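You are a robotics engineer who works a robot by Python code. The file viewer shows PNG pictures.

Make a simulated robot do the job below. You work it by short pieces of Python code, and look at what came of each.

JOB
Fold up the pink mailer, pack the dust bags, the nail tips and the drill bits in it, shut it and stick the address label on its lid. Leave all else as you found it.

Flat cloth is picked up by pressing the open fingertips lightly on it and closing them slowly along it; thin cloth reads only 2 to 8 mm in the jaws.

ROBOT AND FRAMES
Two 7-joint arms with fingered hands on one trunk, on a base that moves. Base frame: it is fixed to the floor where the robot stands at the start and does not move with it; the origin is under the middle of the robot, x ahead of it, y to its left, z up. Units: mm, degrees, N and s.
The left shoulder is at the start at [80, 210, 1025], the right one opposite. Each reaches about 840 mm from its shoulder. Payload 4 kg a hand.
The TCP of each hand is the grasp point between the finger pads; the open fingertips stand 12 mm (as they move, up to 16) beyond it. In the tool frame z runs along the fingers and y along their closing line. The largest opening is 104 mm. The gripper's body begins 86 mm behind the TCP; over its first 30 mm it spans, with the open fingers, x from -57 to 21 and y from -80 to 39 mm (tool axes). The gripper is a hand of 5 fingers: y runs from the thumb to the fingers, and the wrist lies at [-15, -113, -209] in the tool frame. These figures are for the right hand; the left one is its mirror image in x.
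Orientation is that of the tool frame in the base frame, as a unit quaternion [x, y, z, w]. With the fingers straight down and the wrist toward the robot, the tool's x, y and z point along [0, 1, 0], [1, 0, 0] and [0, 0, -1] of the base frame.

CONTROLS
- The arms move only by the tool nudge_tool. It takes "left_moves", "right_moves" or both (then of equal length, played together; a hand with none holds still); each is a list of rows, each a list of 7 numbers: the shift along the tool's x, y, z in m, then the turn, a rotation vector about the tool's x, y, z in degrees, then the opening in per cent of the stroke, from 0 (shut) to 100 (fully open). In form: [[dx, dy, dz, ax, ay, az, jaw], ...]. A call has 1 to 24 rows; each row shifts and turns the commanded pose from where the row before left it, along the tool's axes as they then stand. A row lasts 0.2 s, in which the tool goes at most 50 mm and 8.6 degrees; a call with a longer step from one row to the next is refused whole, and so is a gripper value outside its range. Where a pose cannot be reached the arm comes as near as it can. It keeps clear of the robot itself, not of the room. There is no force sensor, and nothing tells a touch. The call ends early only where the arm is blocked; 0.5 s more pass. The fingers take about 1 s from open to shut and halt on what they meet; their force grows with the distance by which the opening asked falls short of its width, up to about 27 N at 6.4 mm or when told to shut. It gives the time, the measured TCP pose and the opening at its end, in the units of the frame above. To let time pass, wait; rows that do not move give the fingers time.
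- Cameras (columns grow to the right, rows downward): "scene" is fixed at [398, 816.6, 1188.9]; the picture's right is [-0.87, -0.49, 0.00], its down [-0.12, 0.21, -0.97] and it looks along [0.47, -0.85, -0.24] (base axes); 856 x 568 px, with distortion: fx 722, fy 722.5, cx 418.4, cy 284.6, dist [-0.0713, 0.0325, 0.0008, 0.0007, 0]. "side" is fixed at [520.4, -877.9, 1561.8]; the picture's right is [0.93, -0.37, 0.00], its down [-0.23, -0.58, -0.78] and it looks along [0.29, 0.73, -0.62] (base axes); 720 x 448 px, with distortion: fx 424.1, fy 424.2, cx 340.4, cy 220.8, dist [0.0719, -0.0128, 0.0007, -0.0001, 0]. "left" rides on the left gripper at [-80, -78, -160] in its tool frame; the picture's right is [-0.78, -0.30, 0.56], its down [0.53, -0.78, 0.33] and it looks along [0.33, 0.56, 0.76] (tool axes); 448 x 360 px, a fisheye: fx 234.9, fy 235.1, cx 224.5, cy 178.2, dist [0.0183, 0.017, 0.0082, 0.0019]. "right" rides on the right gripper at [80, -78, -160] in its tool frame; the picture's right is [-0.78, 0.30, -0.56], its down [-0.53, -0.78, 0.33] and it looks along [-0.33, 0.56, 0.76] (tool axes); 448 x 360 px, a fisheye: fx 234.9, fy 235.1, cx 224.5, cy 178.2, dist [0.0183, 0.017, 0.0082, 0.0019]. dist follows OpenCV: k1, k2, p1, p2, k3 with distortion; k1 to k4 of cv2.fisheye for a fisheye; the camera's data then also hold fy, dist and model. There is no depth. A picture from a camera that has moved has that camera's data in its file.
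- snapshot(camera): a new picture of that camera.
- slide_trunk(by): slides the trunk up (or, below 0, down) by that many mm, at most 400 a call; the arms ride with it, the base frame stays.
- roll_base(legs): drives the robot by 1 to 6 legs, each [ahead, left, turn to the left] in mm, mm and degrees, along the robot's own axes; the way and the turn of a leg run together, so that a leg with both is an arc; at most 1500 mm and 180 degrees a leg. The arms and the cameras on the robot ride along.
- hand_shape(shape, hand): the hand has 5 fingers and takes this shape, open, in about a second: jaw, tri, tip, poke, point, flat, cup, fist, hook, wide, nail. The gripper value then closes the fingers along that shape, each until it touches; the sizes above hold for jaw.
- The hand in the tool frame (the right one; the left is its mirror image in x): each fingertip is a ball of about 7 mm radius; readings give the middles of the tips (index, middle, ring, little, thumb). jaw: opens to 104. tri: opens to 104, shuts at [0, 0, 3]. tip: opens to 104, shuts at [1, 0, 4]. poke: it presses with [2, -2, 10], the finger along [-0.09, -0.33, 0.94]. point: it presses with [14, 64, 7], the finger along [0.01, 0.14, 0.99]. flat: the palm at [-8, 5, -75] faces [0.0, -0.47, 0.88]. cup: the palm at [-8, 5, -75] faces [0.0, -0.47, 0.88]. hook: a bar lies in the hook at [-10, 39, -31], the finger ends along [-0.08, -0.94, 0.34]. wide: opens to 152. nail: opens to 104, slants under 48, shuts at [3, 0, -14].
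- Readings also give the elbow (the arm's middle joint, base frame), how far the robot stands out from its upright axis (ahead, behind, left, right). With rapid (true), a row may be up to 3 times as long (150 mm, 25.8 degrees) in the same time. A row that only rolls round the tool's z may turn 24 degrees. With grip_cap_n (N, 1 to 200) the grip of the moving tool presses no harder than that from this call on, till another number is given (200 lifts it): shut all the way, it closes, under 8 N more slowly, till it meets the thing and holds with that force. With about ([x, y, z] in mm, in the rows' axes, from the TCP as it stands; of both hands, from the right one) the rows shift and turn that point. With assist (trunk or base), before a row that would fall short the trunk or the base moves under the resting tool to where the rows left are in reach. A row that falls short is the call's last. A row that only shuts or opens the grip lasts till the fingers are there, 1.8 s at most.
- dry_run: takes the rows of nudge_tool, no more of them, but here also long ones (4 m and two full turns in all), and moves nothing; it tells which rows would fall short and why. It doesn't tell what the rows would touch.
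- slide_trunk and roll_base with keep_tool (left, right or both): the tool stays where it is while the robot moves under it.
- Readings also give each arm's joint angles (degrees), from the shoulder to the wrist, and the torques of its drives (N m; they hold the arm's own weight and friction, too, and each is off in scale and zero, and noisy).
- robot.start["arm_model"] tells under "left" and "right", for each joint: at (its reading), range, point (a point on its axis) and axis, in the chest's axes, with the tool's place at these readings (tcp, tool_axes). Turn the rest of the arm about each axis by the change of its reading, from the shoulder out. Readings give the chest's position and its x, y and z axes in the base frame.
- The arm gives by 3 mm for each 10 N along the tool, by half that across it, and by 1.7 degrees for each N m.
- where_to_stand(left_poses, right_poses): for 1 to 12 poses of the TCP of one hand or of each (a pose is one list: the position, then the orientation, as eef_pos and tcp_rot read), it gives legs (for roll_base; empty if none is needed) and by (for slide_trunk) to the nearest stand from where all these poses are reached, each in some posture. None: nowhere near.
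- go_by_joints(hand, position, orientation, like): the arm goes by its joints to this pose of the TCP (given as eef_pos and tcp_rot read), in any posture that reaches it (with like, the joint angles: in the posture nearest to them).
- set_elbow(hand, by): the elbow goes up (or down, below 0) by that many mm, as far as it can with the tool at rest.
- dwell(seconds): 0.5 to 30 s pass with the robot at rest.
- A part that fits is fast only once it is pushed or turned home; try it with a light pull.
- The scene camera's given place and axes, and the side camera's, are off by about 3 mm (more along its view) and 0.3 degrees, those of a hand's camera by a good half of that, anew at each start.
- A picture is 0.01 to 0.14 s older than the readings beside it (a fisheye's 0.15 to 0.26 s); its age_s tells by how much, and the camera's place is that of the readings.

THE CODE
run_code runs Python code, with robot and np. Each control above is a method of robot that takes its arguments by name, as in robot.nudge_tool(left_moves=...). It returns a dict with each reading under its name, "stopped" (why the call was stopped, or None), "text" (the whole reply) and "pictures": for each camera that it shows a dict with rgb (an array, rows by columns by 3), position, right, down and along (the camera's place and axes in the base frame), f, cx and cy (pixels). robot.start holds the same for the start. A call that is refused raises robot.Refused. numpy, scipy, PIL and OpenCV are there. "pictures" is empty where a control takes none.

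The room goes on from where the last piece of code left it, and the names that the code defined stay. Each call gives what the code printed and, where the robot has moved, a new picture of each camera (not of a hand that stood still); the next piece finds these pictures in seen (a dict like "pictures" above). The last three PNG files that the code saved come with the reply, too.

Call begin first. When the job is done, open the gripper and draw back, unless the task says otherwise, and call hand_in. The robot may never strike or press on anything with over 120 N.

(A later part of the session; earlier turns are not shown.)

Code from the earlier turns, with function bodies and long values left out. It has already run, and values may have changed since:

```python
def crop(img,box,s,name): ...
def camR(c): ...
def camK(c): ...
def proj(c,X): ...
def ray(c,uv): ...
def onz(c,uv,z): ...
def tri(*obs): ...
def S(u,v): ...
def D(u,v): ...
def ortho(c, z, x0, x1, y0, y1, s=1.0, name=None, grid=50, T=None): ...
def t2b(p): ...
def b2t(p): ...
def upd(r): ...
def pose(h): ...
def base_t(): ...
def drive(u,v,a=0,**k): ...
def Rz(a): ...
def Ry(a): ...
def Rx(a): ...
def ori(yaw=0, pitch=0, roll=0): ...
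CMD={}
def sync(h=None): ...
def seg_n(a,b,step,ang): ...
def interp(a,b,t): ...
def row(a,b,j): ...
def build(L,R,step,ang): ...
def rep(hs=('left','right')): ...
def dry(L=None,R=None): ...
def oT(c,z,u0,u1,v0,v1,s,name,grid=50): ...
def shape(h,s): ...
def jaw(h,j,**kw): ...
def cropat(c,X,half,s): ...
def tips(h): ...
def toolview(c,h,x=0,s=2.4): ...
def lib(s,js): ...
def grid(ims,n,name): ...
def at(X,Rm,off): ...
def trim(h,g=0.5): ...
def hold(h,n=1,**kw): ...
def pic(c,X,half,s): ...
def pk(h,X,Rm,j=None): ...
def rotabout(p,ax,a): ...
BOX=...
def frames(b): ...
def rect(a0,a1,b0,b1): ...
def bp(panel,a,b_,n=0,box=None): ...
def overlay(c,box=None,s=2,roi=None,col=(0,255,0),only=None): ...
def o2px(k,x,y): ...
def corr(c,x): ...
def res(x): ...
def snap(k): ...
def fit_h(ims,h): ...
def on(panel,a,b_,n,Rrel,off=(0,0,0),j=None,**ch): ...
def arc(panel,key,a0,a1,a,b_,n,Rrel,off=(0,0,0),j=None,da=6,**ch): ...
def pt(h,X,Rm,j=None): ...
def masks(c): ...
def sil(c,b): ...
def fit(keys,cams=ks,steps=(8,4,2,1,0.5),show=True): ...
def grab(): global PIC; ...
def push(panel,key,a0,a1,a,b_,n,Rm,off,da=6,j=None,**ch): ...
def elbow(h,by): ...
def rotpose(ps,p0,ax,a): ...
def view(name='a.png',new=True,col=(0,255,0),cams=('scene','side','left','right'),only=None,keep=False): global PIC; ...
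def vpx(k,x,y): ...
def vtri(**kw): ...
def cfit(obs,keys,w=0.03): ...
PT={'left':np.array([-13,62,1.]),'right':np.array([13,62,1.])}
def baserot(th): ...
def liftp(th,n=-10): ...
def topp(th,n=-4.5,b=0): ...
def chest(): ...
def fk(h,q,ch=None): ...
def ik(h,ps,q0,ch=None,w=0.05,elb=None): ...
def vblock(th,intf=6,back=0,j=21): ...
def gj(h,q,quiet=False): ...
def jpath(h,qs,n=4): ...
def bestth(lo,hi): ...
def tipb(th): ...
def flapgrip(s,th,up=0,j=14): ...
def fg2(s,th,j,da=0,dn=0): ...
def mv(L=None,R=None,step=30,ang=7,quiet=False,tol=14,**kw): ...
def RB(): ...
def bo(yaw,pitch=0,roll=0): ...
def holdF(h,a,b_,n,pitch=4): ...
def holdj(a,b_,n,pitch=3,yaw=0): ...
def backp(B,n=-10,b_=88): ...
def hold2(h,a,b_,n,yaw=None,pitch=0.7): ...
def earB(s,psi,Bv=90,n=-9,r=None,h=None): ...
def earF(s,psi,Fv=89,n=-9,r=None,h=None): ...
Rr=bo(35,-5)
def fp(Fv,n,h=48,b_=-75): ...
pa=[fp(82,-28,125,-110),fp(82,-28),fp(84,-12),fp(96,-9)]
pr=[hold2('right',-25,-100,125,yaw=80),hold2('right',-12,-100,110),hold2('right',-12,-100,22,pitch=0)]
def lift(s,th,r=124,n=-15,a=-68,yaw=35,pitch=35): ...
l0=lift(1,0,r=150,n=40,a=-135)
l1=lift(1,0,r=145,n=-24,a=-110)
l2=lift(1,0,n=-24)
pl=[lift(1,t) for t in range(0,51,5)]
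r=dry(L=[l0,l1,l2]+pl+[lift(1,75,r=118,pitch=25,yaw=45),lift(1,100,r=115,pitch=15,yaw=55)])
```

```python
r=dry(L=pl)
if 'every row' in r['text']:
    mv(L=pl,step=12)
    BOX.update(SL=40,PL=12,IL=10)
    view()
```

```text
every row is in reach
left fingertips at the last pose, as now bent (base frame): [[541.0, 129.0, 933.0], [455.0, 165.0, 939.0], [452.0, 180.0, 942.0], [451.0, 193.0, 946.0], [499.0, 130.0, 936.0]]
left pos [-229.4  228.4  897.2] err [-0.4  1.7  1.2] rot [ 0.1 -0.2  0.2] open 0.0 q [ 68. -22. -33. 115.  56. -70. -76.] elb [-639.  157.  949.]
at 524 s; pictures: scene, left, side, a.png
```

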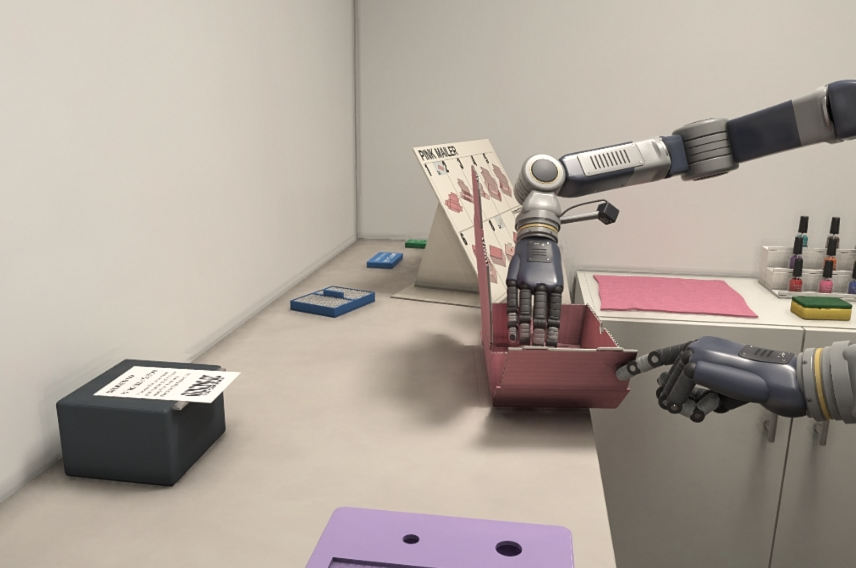

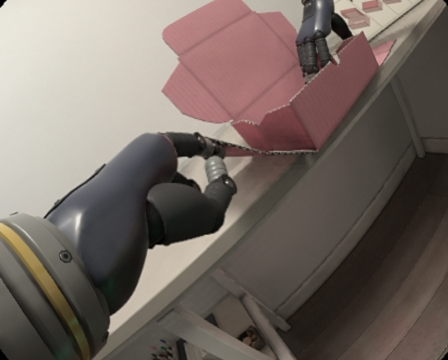

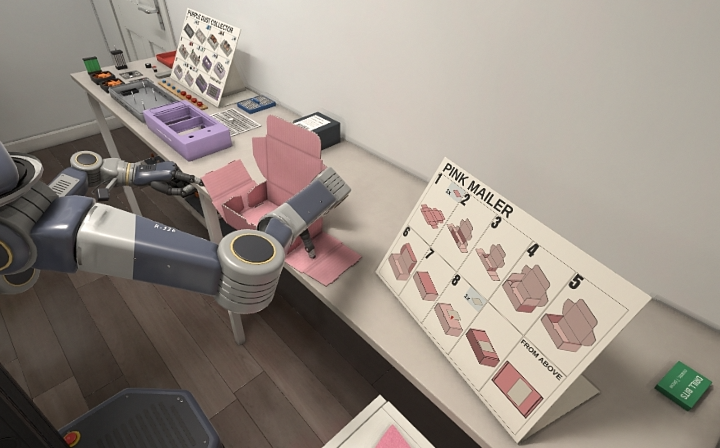

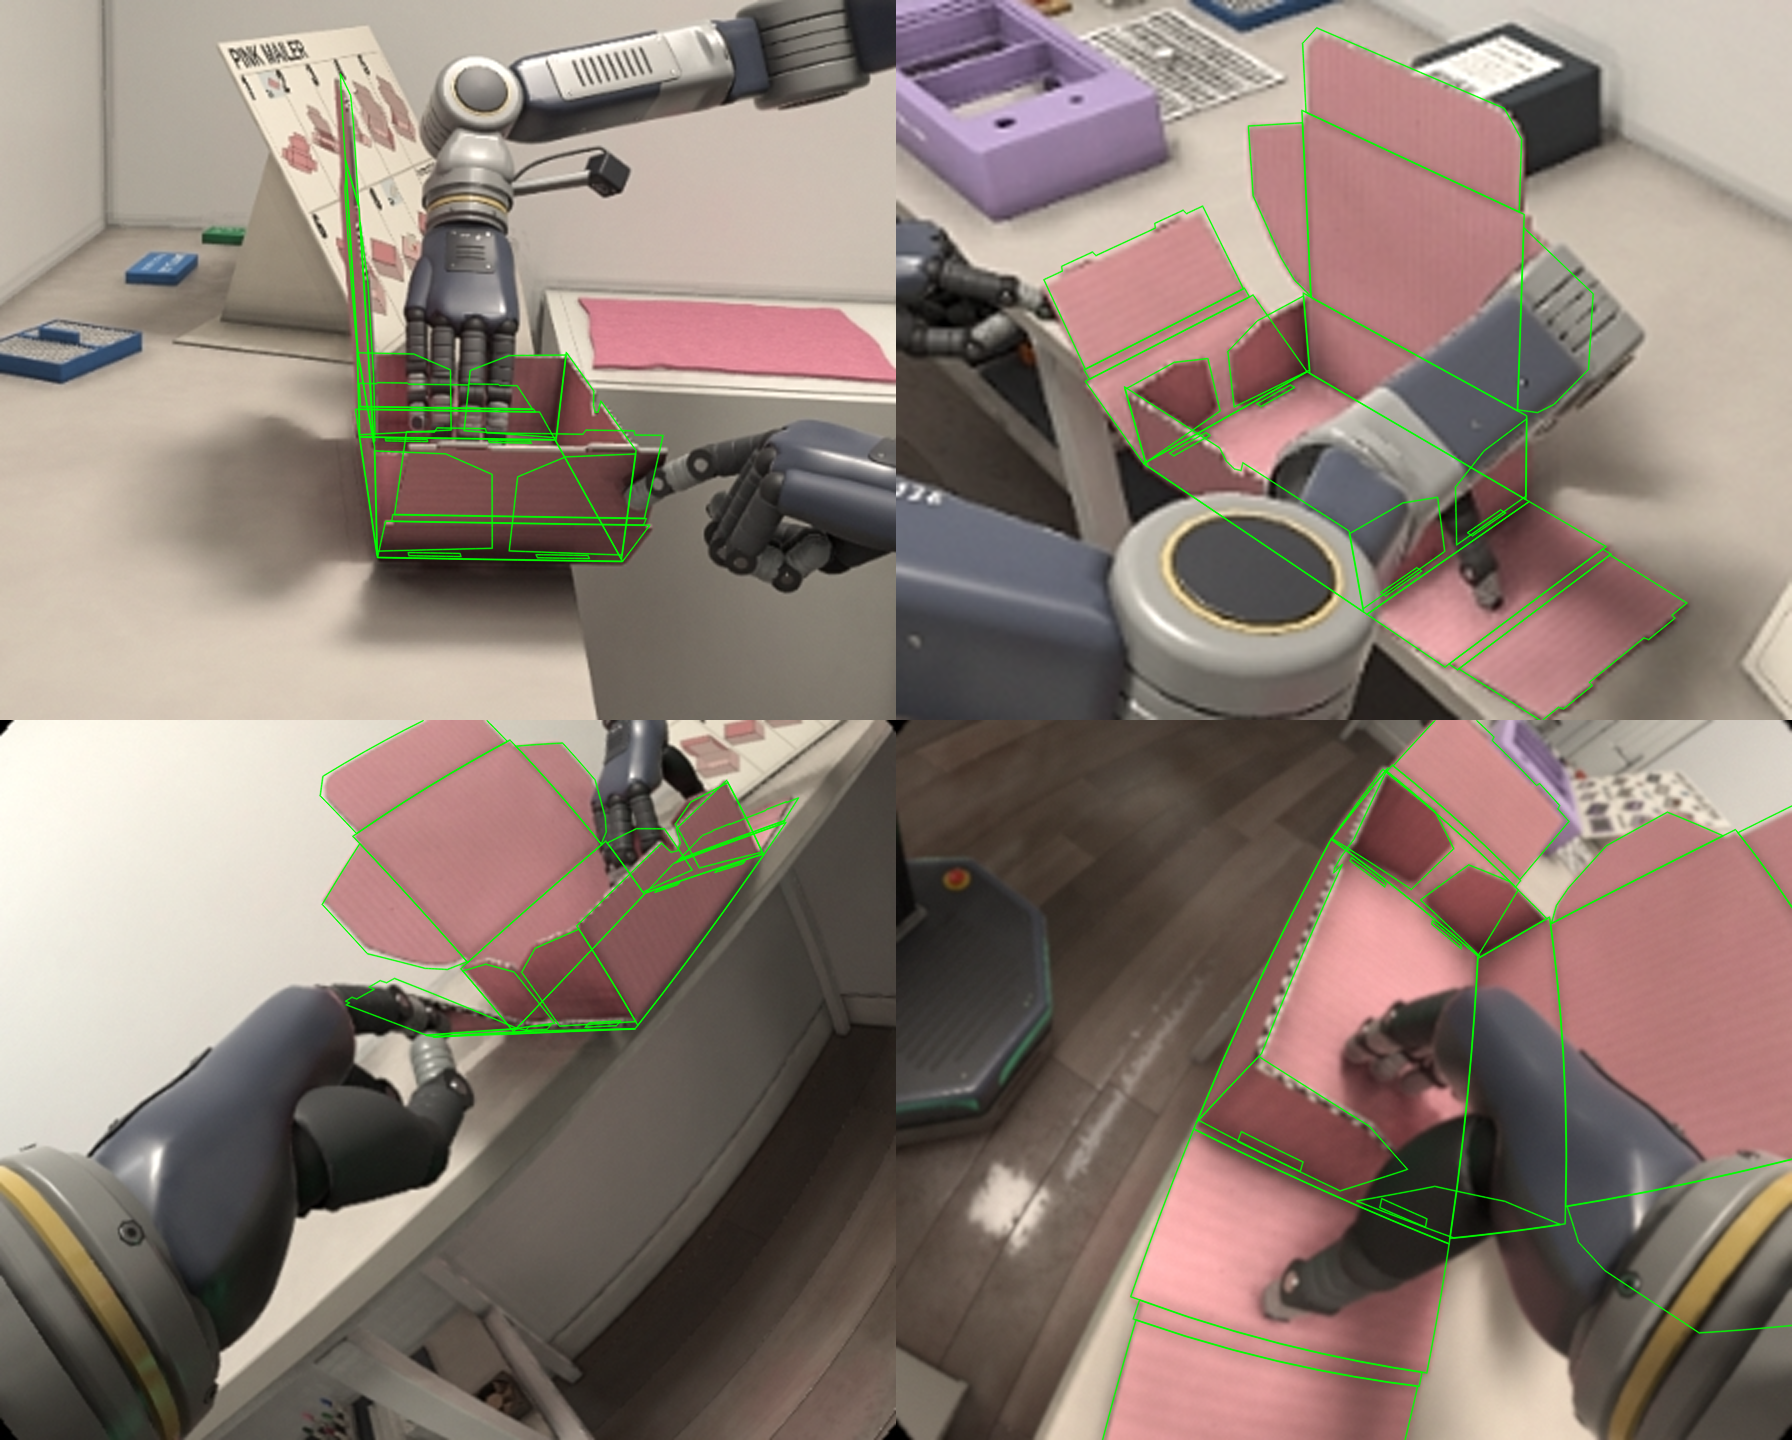

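```python
p2=[lift(1,t,r=124-12*(t-50)/50,pitch=35-20*(t-50)/50,yaw=35+20*(t-50)/50,a=-68+5*(t-50)/50) for t in range(55,101,5)]
elbow('left',150)
r=dry(L=p2)
if 'every row' in r['text']:
    mv(L=p2,step=12)
    BOX.update(SL=89,PL=15,IL=12)
    view()
```

```text
left pos [-229.   228.2  897.1] err [-0.   1.5  1.1] rot [ 0.2 -0.2  0.3] open 96.1 q [104. -38. -49. 115.  44. -88. -92.] elb [-551.   76.  993.]
every row is in reach
left fingertips at the last pose, as now bent (base frame): [[579.0, 43.0, 955.0], [519.0, 102.0, 992.0], [523.0, 118.0, 996.0], [527.0, 129.0, 1001.0], [545.0, 57.0, 973.0]]
left pos [-212.7  153.8  940. ] err [-0.   3.1  1.5] rot [-0.3  0.1  0.3] open 96.1 q [ 62.  25. -70. 114.  50. -73. -24.] elb [-540.  386.  948.]
at 530 s; pictures: scene, left, side, a.png
```

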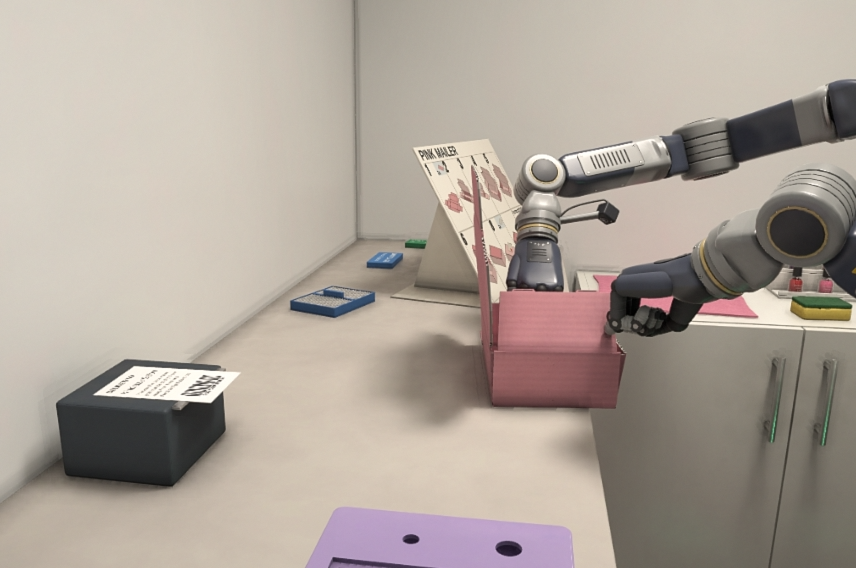

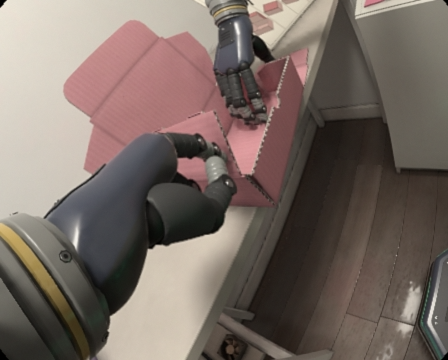

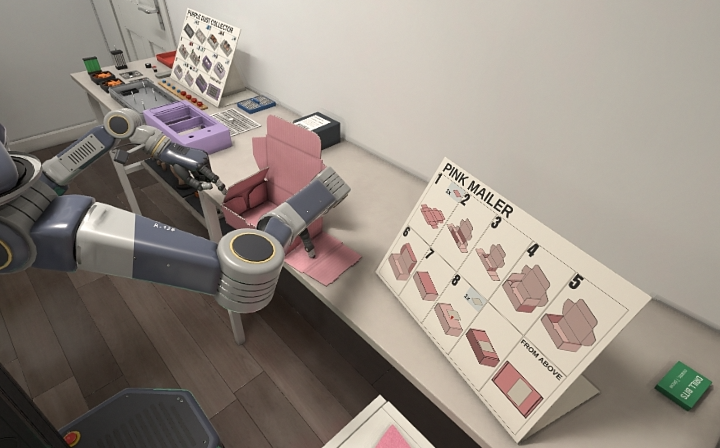

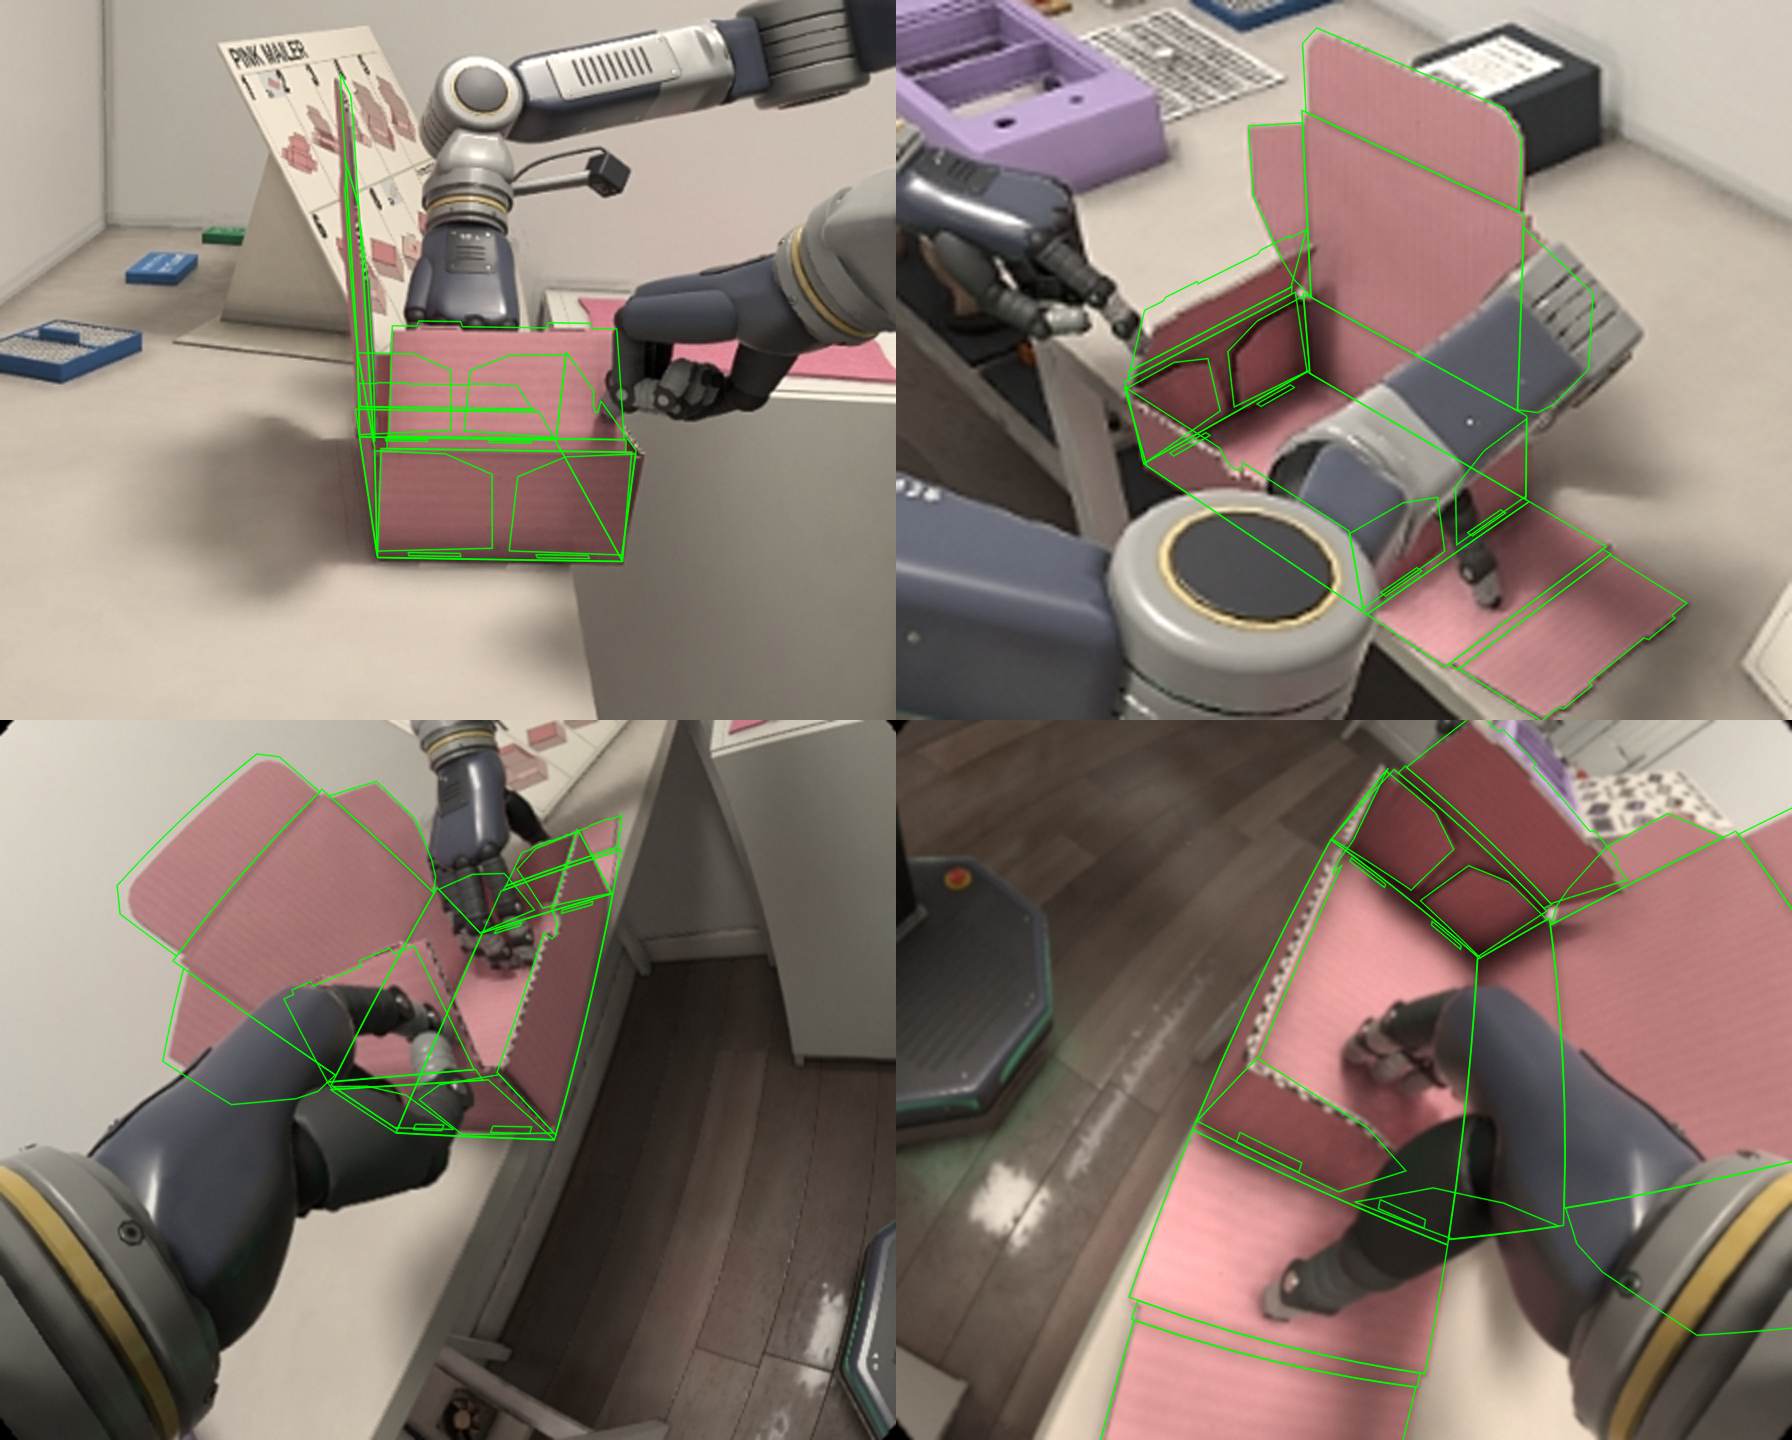

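```python
def over(s,phi,a=-48,r=48,n=-10,yaw=60,pitch=0,S=90):
    hd='left' if s>0 else 'right'; k='L' if s>0 else 'R'
    return pt(hd,bp('I'+k,a,s*(182.5+r),n,dict(BOX,**{'S'+k:S,'P'+k:phi*0.52,'I'+k:phi*0.48})),bo(-s*yaw,pitch))
print(tips('left')[0], at(over(1,35)[0],over(1,35)[1],-PT['left']))
p3=[over(1,f,r=30+18*min(1,(f-35)/35),pitch=15-25*(f-35)/70,yaw=55+10*(f-35)/70) for f in range(42,106,7)]
r=dry(L=p3)
if 'every row' in r['text']:
    mv(L=p3,step=8)
    BOX.update(SL=89,PL=55,IL=50)
    view()
```

```text
[-184.1  102.2  954.8] [-172.1   89.3  981.9]
every row is in reach
left fingertips at the last pose, as now bent (base frame): [[608.0, 9.0, 934.0], [576.0, 64.0, 1001.0], [584.0, 77.0, 1006.0], [592.0, 86.0, 1011.0], [584.0, 22.0, 965.0]]
left pos [-189.2  114.3  945. ] err [-0.  -0.8  1.8] rot [-0.  -0.   0.1] open 0.3 q [ 30.  54. -64.  95.  57. -87.  -9.] elb [-383.  404. 1040.]
at 535 s; pictures: scene, left, side, a.png
```

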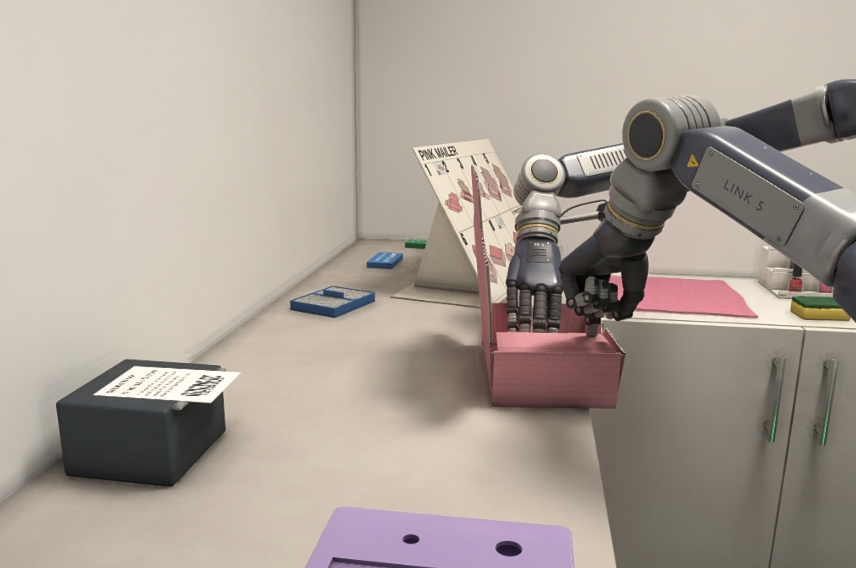

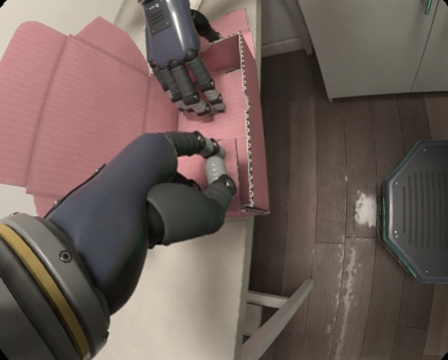

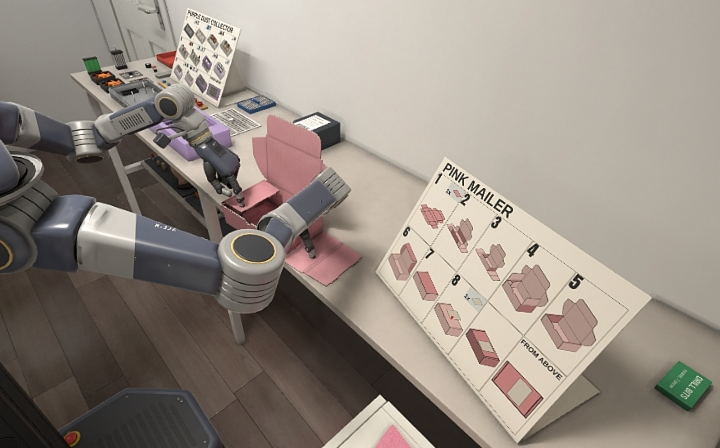

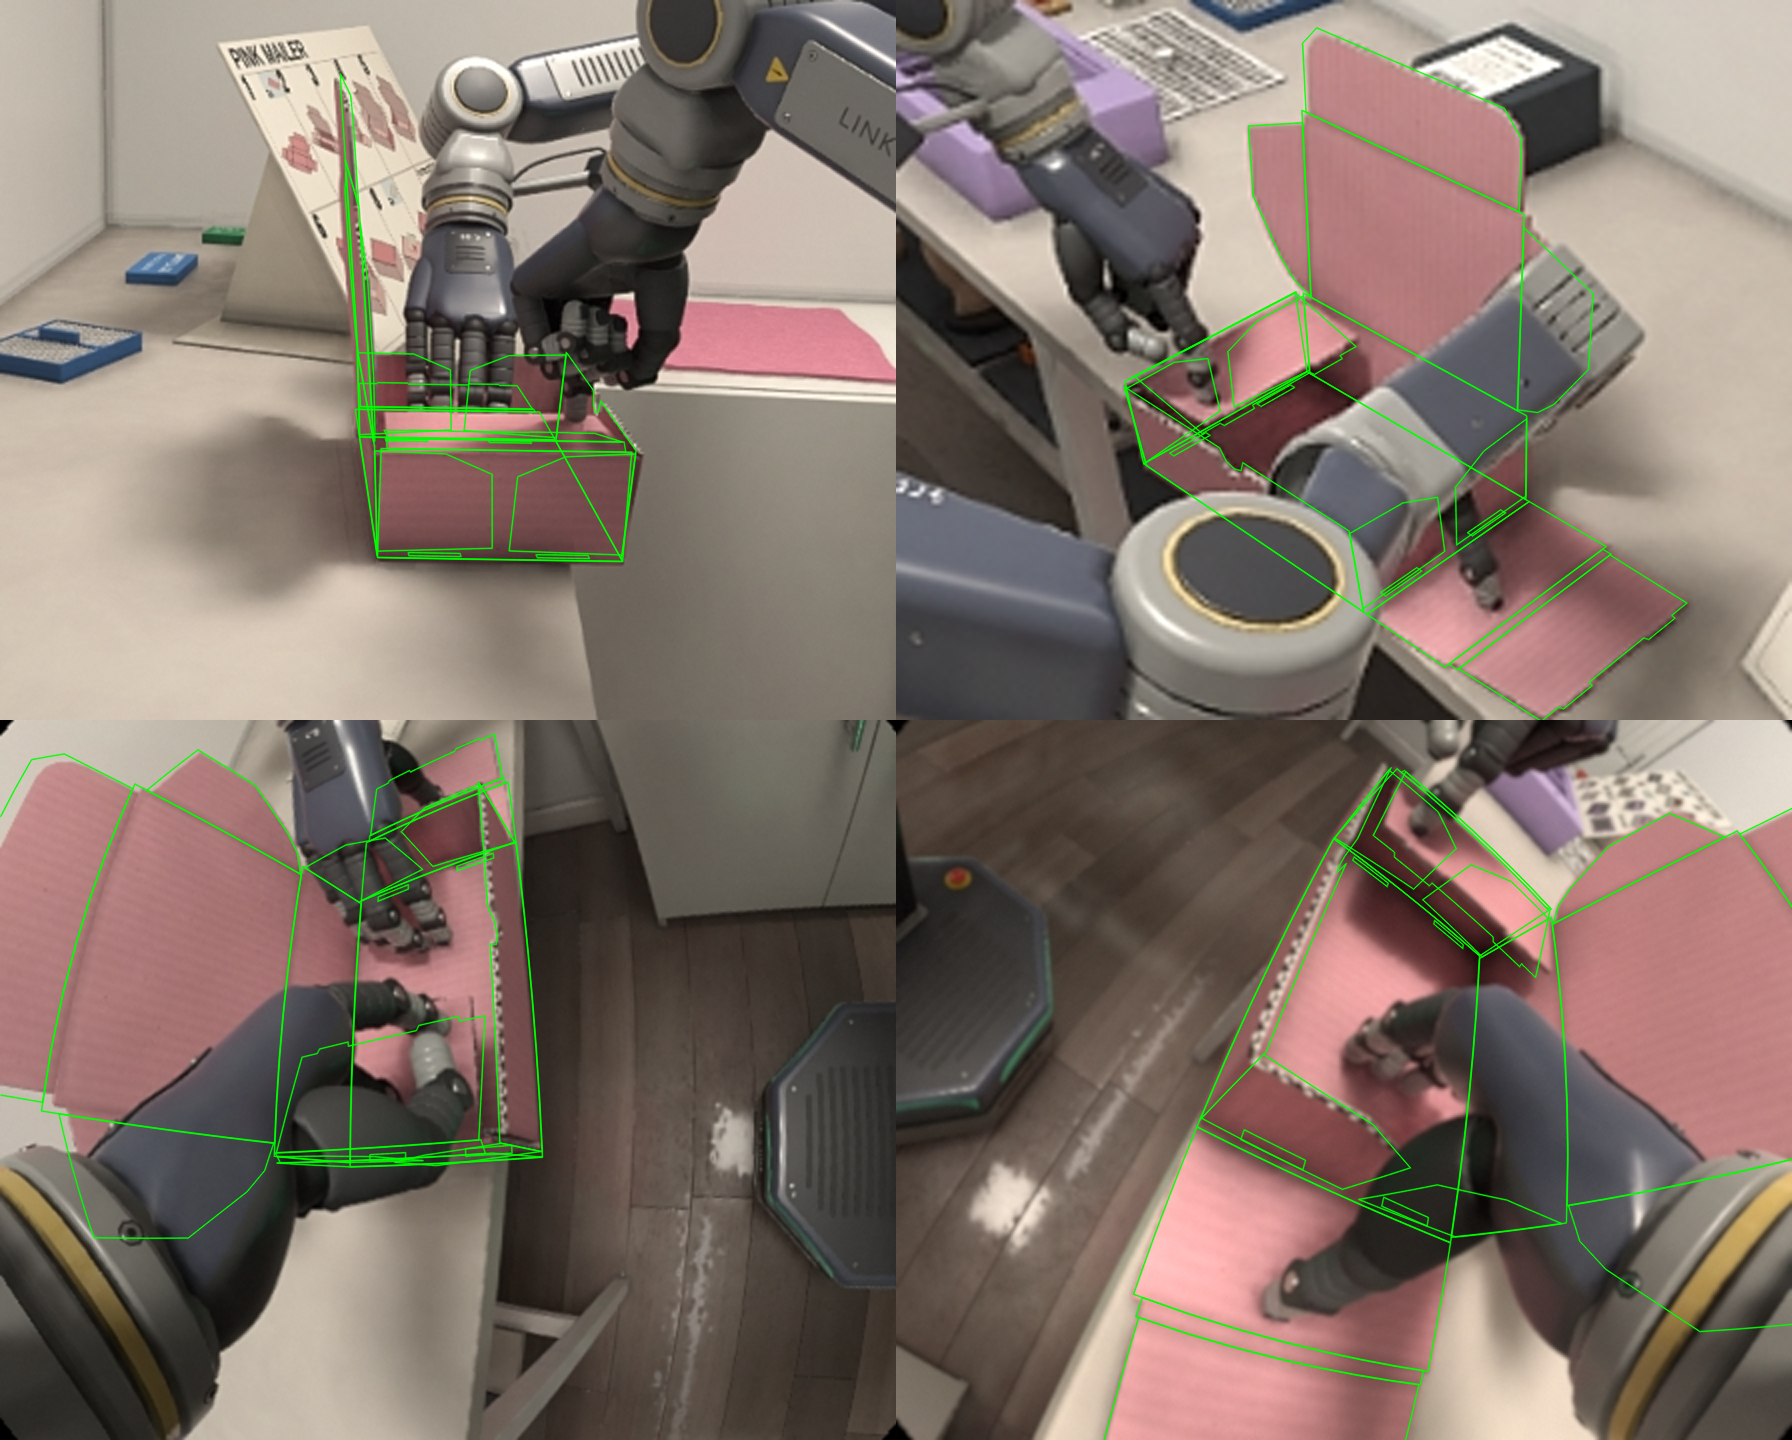

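```python
mv(L=[over(1,f,pitch=-10,yaw=65) for f in (112,119)],step=6,quiet=True)
Rm=CMD['left'][1]
mv(L=[over(1,f,pitch=-10,yaw=65) for f in (105,90,75,60)]+[over(1,50,pitch=-5,yaw=65,S=S_) for S_ in (85,75,65,55)]+[over(1,30,pitch=0,yaw=65,S=48,n=-25)],step=10)
BOX.update(SL=55,PL=25,IL=20)
p,Rm=CMD['left']; mv(L=[(p+[0,45,30],Rm,None)])
shape('left','jaw')
grab(); fit(['SL','PL','IL'],steps=(4,2,1)); view(new=False)
```

```text
left pos [-206.   253.   963.5] err [-0.5  1.2  1.4] rot [-0.   0.1  0.2] open 95.7 q [ 58.  46. -59. 103.  68. -91. -32.] elb [-482.  453. 1005.]
left pos [-205.9  297.7  994.1] err [-0.4  0.9  2. ] rot [-0.   0.1  0.2] open 95.7 q [ 60.  51. -54. 100.  74. -96. -36.] elb [-483.  471. 1024.]
left jaw 97.8 [[-6.4, 58.9, 3.1], [10.4, 54.6, 3.3], [28.7, 54.7, 2.0], [43.9, 44.9, -14.1], [-1.8, -54.8, 2.7]]
{'SL': 74.0, 'PL': 41.0, 'IL': 20.0}
at 546 s; pictures: scene, left, side, a.png
```

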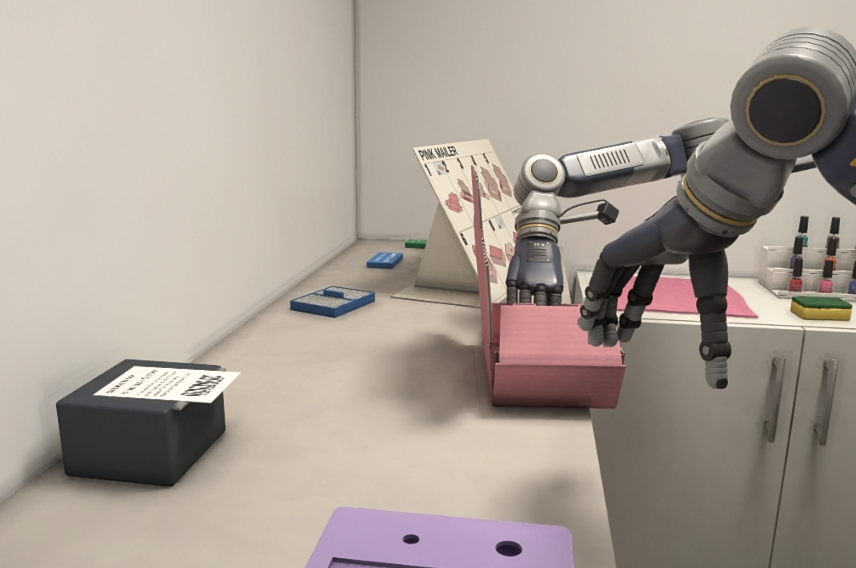

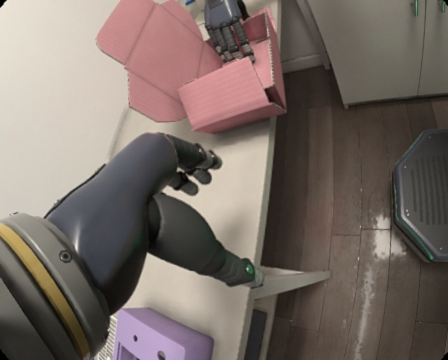

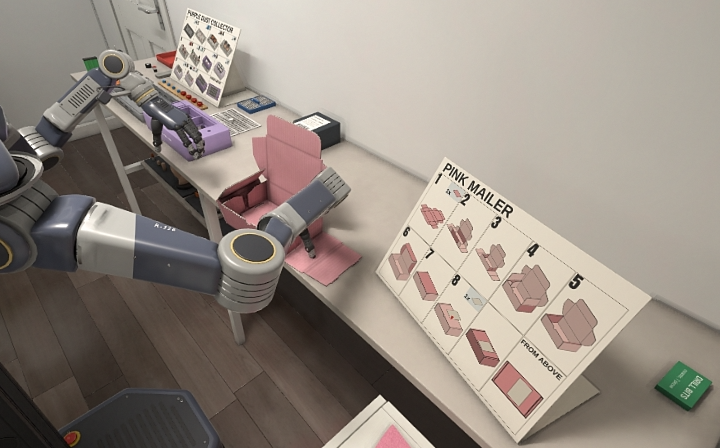

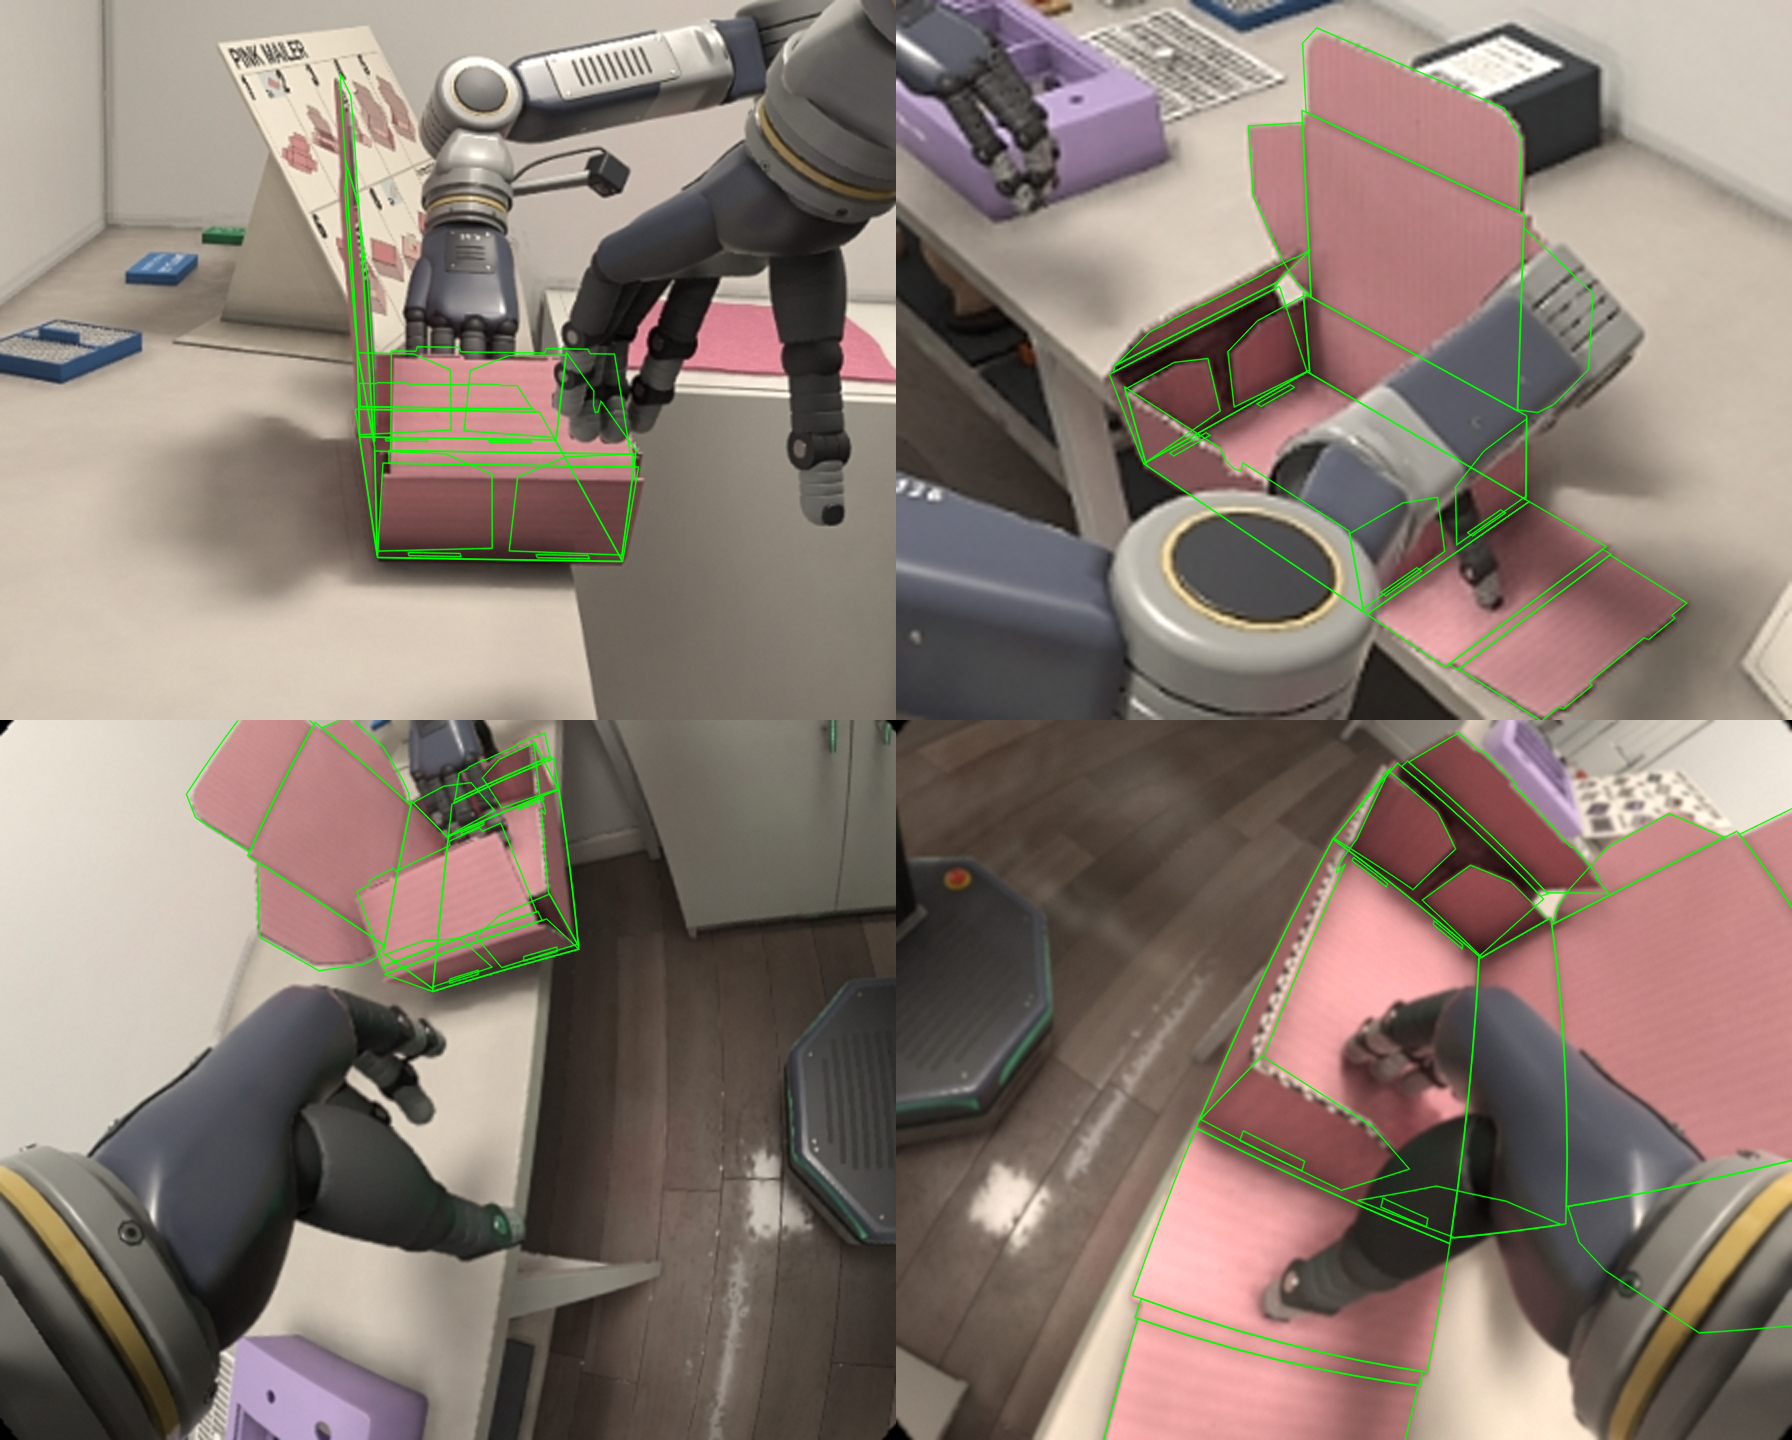

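```python
def roll(s,phi,S=90,r=47,n=-10,a=-12,bt=None,ht=None,yaw=88):
    k='L' if s>0 else 'R'; P=min(90,phi*0.55)
    bx=dict(BOX,u=0,v=0,yaw=0,z=0,pitch=0,roll=0,**{'S'+k:S,'P'+k:P,'I'+k:phi-P})
    Fg=bp('I'+k,a,s*(182.5+r),n,bx); fb,fh=s*Fg[1],Fg[2]
    if bt is None: bt=120.5
    if ht is None: ht=fh-(bt-fb)*np.tan(np.radians(np.interp(phi,[90,120,150,165],[19,11,3,0])))
    d=np.hypot(bt-fb,fh-ht); j=float(np.clip((d-15)/104*100,0,100)); pit=np.degrees(np.arctan2(fh-ht,bt-fb))
    Rm=bo(-s*yaw,pit); c=bp('base',a,s*(bt+fb)/2,(ht+fh)/2)
    return (at(c,Rm,[0,0,4]),Rm,j)
BOX.update(SL=68,PL=45,IL=25)
r0=roll(1,60,S=62,n=-30,bt=205); r1=roll(1,70,S=68,n=-14,bt=175)
pa=[roll(1,72,S=78,bt=155),roll(1,76,S=88,bt=135),roll(1,84,bt=125)]+[roll(1,f) for f in range(90,141,6)]
for x in [r0,r1]+pa[::3]: print(x[0].round(),round(x[2]))
r=dry(L=[r0,r1]+pa)
if 'every row' in r['text']:
    mv(L=[r0],step=20,grip_cap_n=25); sync('left'); mv(L=[r1],step=12); mv(L=pa[:4],step=7); BOX.update(SL=90,PL=50,IL=40); view(name='b.png')
    mv(L=pa[4:],step=6); BOX.update(SL=90,PL=76,IL=62); view(); print(tips('left'))
```

```text
[-146.  179.  978.] 52
[-143.  148.  966.] 55
[-140.  127.  959.] 58
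[-137.   96.  938.] 50
[-137.   95.  924.] 50
[-137.   96.  912.] 46
every row is in reach
left fingertips at the last pose, as now bent (base frame): [[645.0, 6.0, 908.0], [660.0, 14.0, 907.0], [675.0, 23.0, 911.0], [686.0, 33.0, 930.0], [594.0, 112.0, 898.0]]
left pos [-146.1  180.3  977. ] err [ 0.2  1.  -0.8] rot [-0.1 -0.1  0.2] open 56.8 q [ 41.  49. -49.  78.  89. -86. -62.] elb [-424.  427. 1016.]
left pos [-142.6  147.1  966.4] err [ 0.  -0.6  0.5] rot [ 0.1 -0.  -0.1] open 57.5 q [ 38.  49. -52.  78.  88. -81. -60.] elb [-420.  416. 1014.]
left pos [-136.    94.9  939.1] err [ 0.7 -1.   1.6] rot [ 0.1 -0.   0. ] open 55.3 q [ 31.  46. -53.  76.  84. -74. -60.] elb [-411.  391. 1005.]
left pos [-136.9   96.   906.2] err [-0.  -2.3  1.7] rot [ 0.1  0.1 -0.3] open 42.7 q [ 28.  51. -59.  74.  77. -75. -53.] elb [-388.  388. 1025.]
[[-139.1   66.3  904.4]
 [-121.1   67.8  904.9]
 [-105.2   73.4  908.8]
 [ -89.9   74.3  921.2]
 [-140.9  122.3  901.5]]
at 558 s; pictures: scene, left, side, b.png, a.png
```

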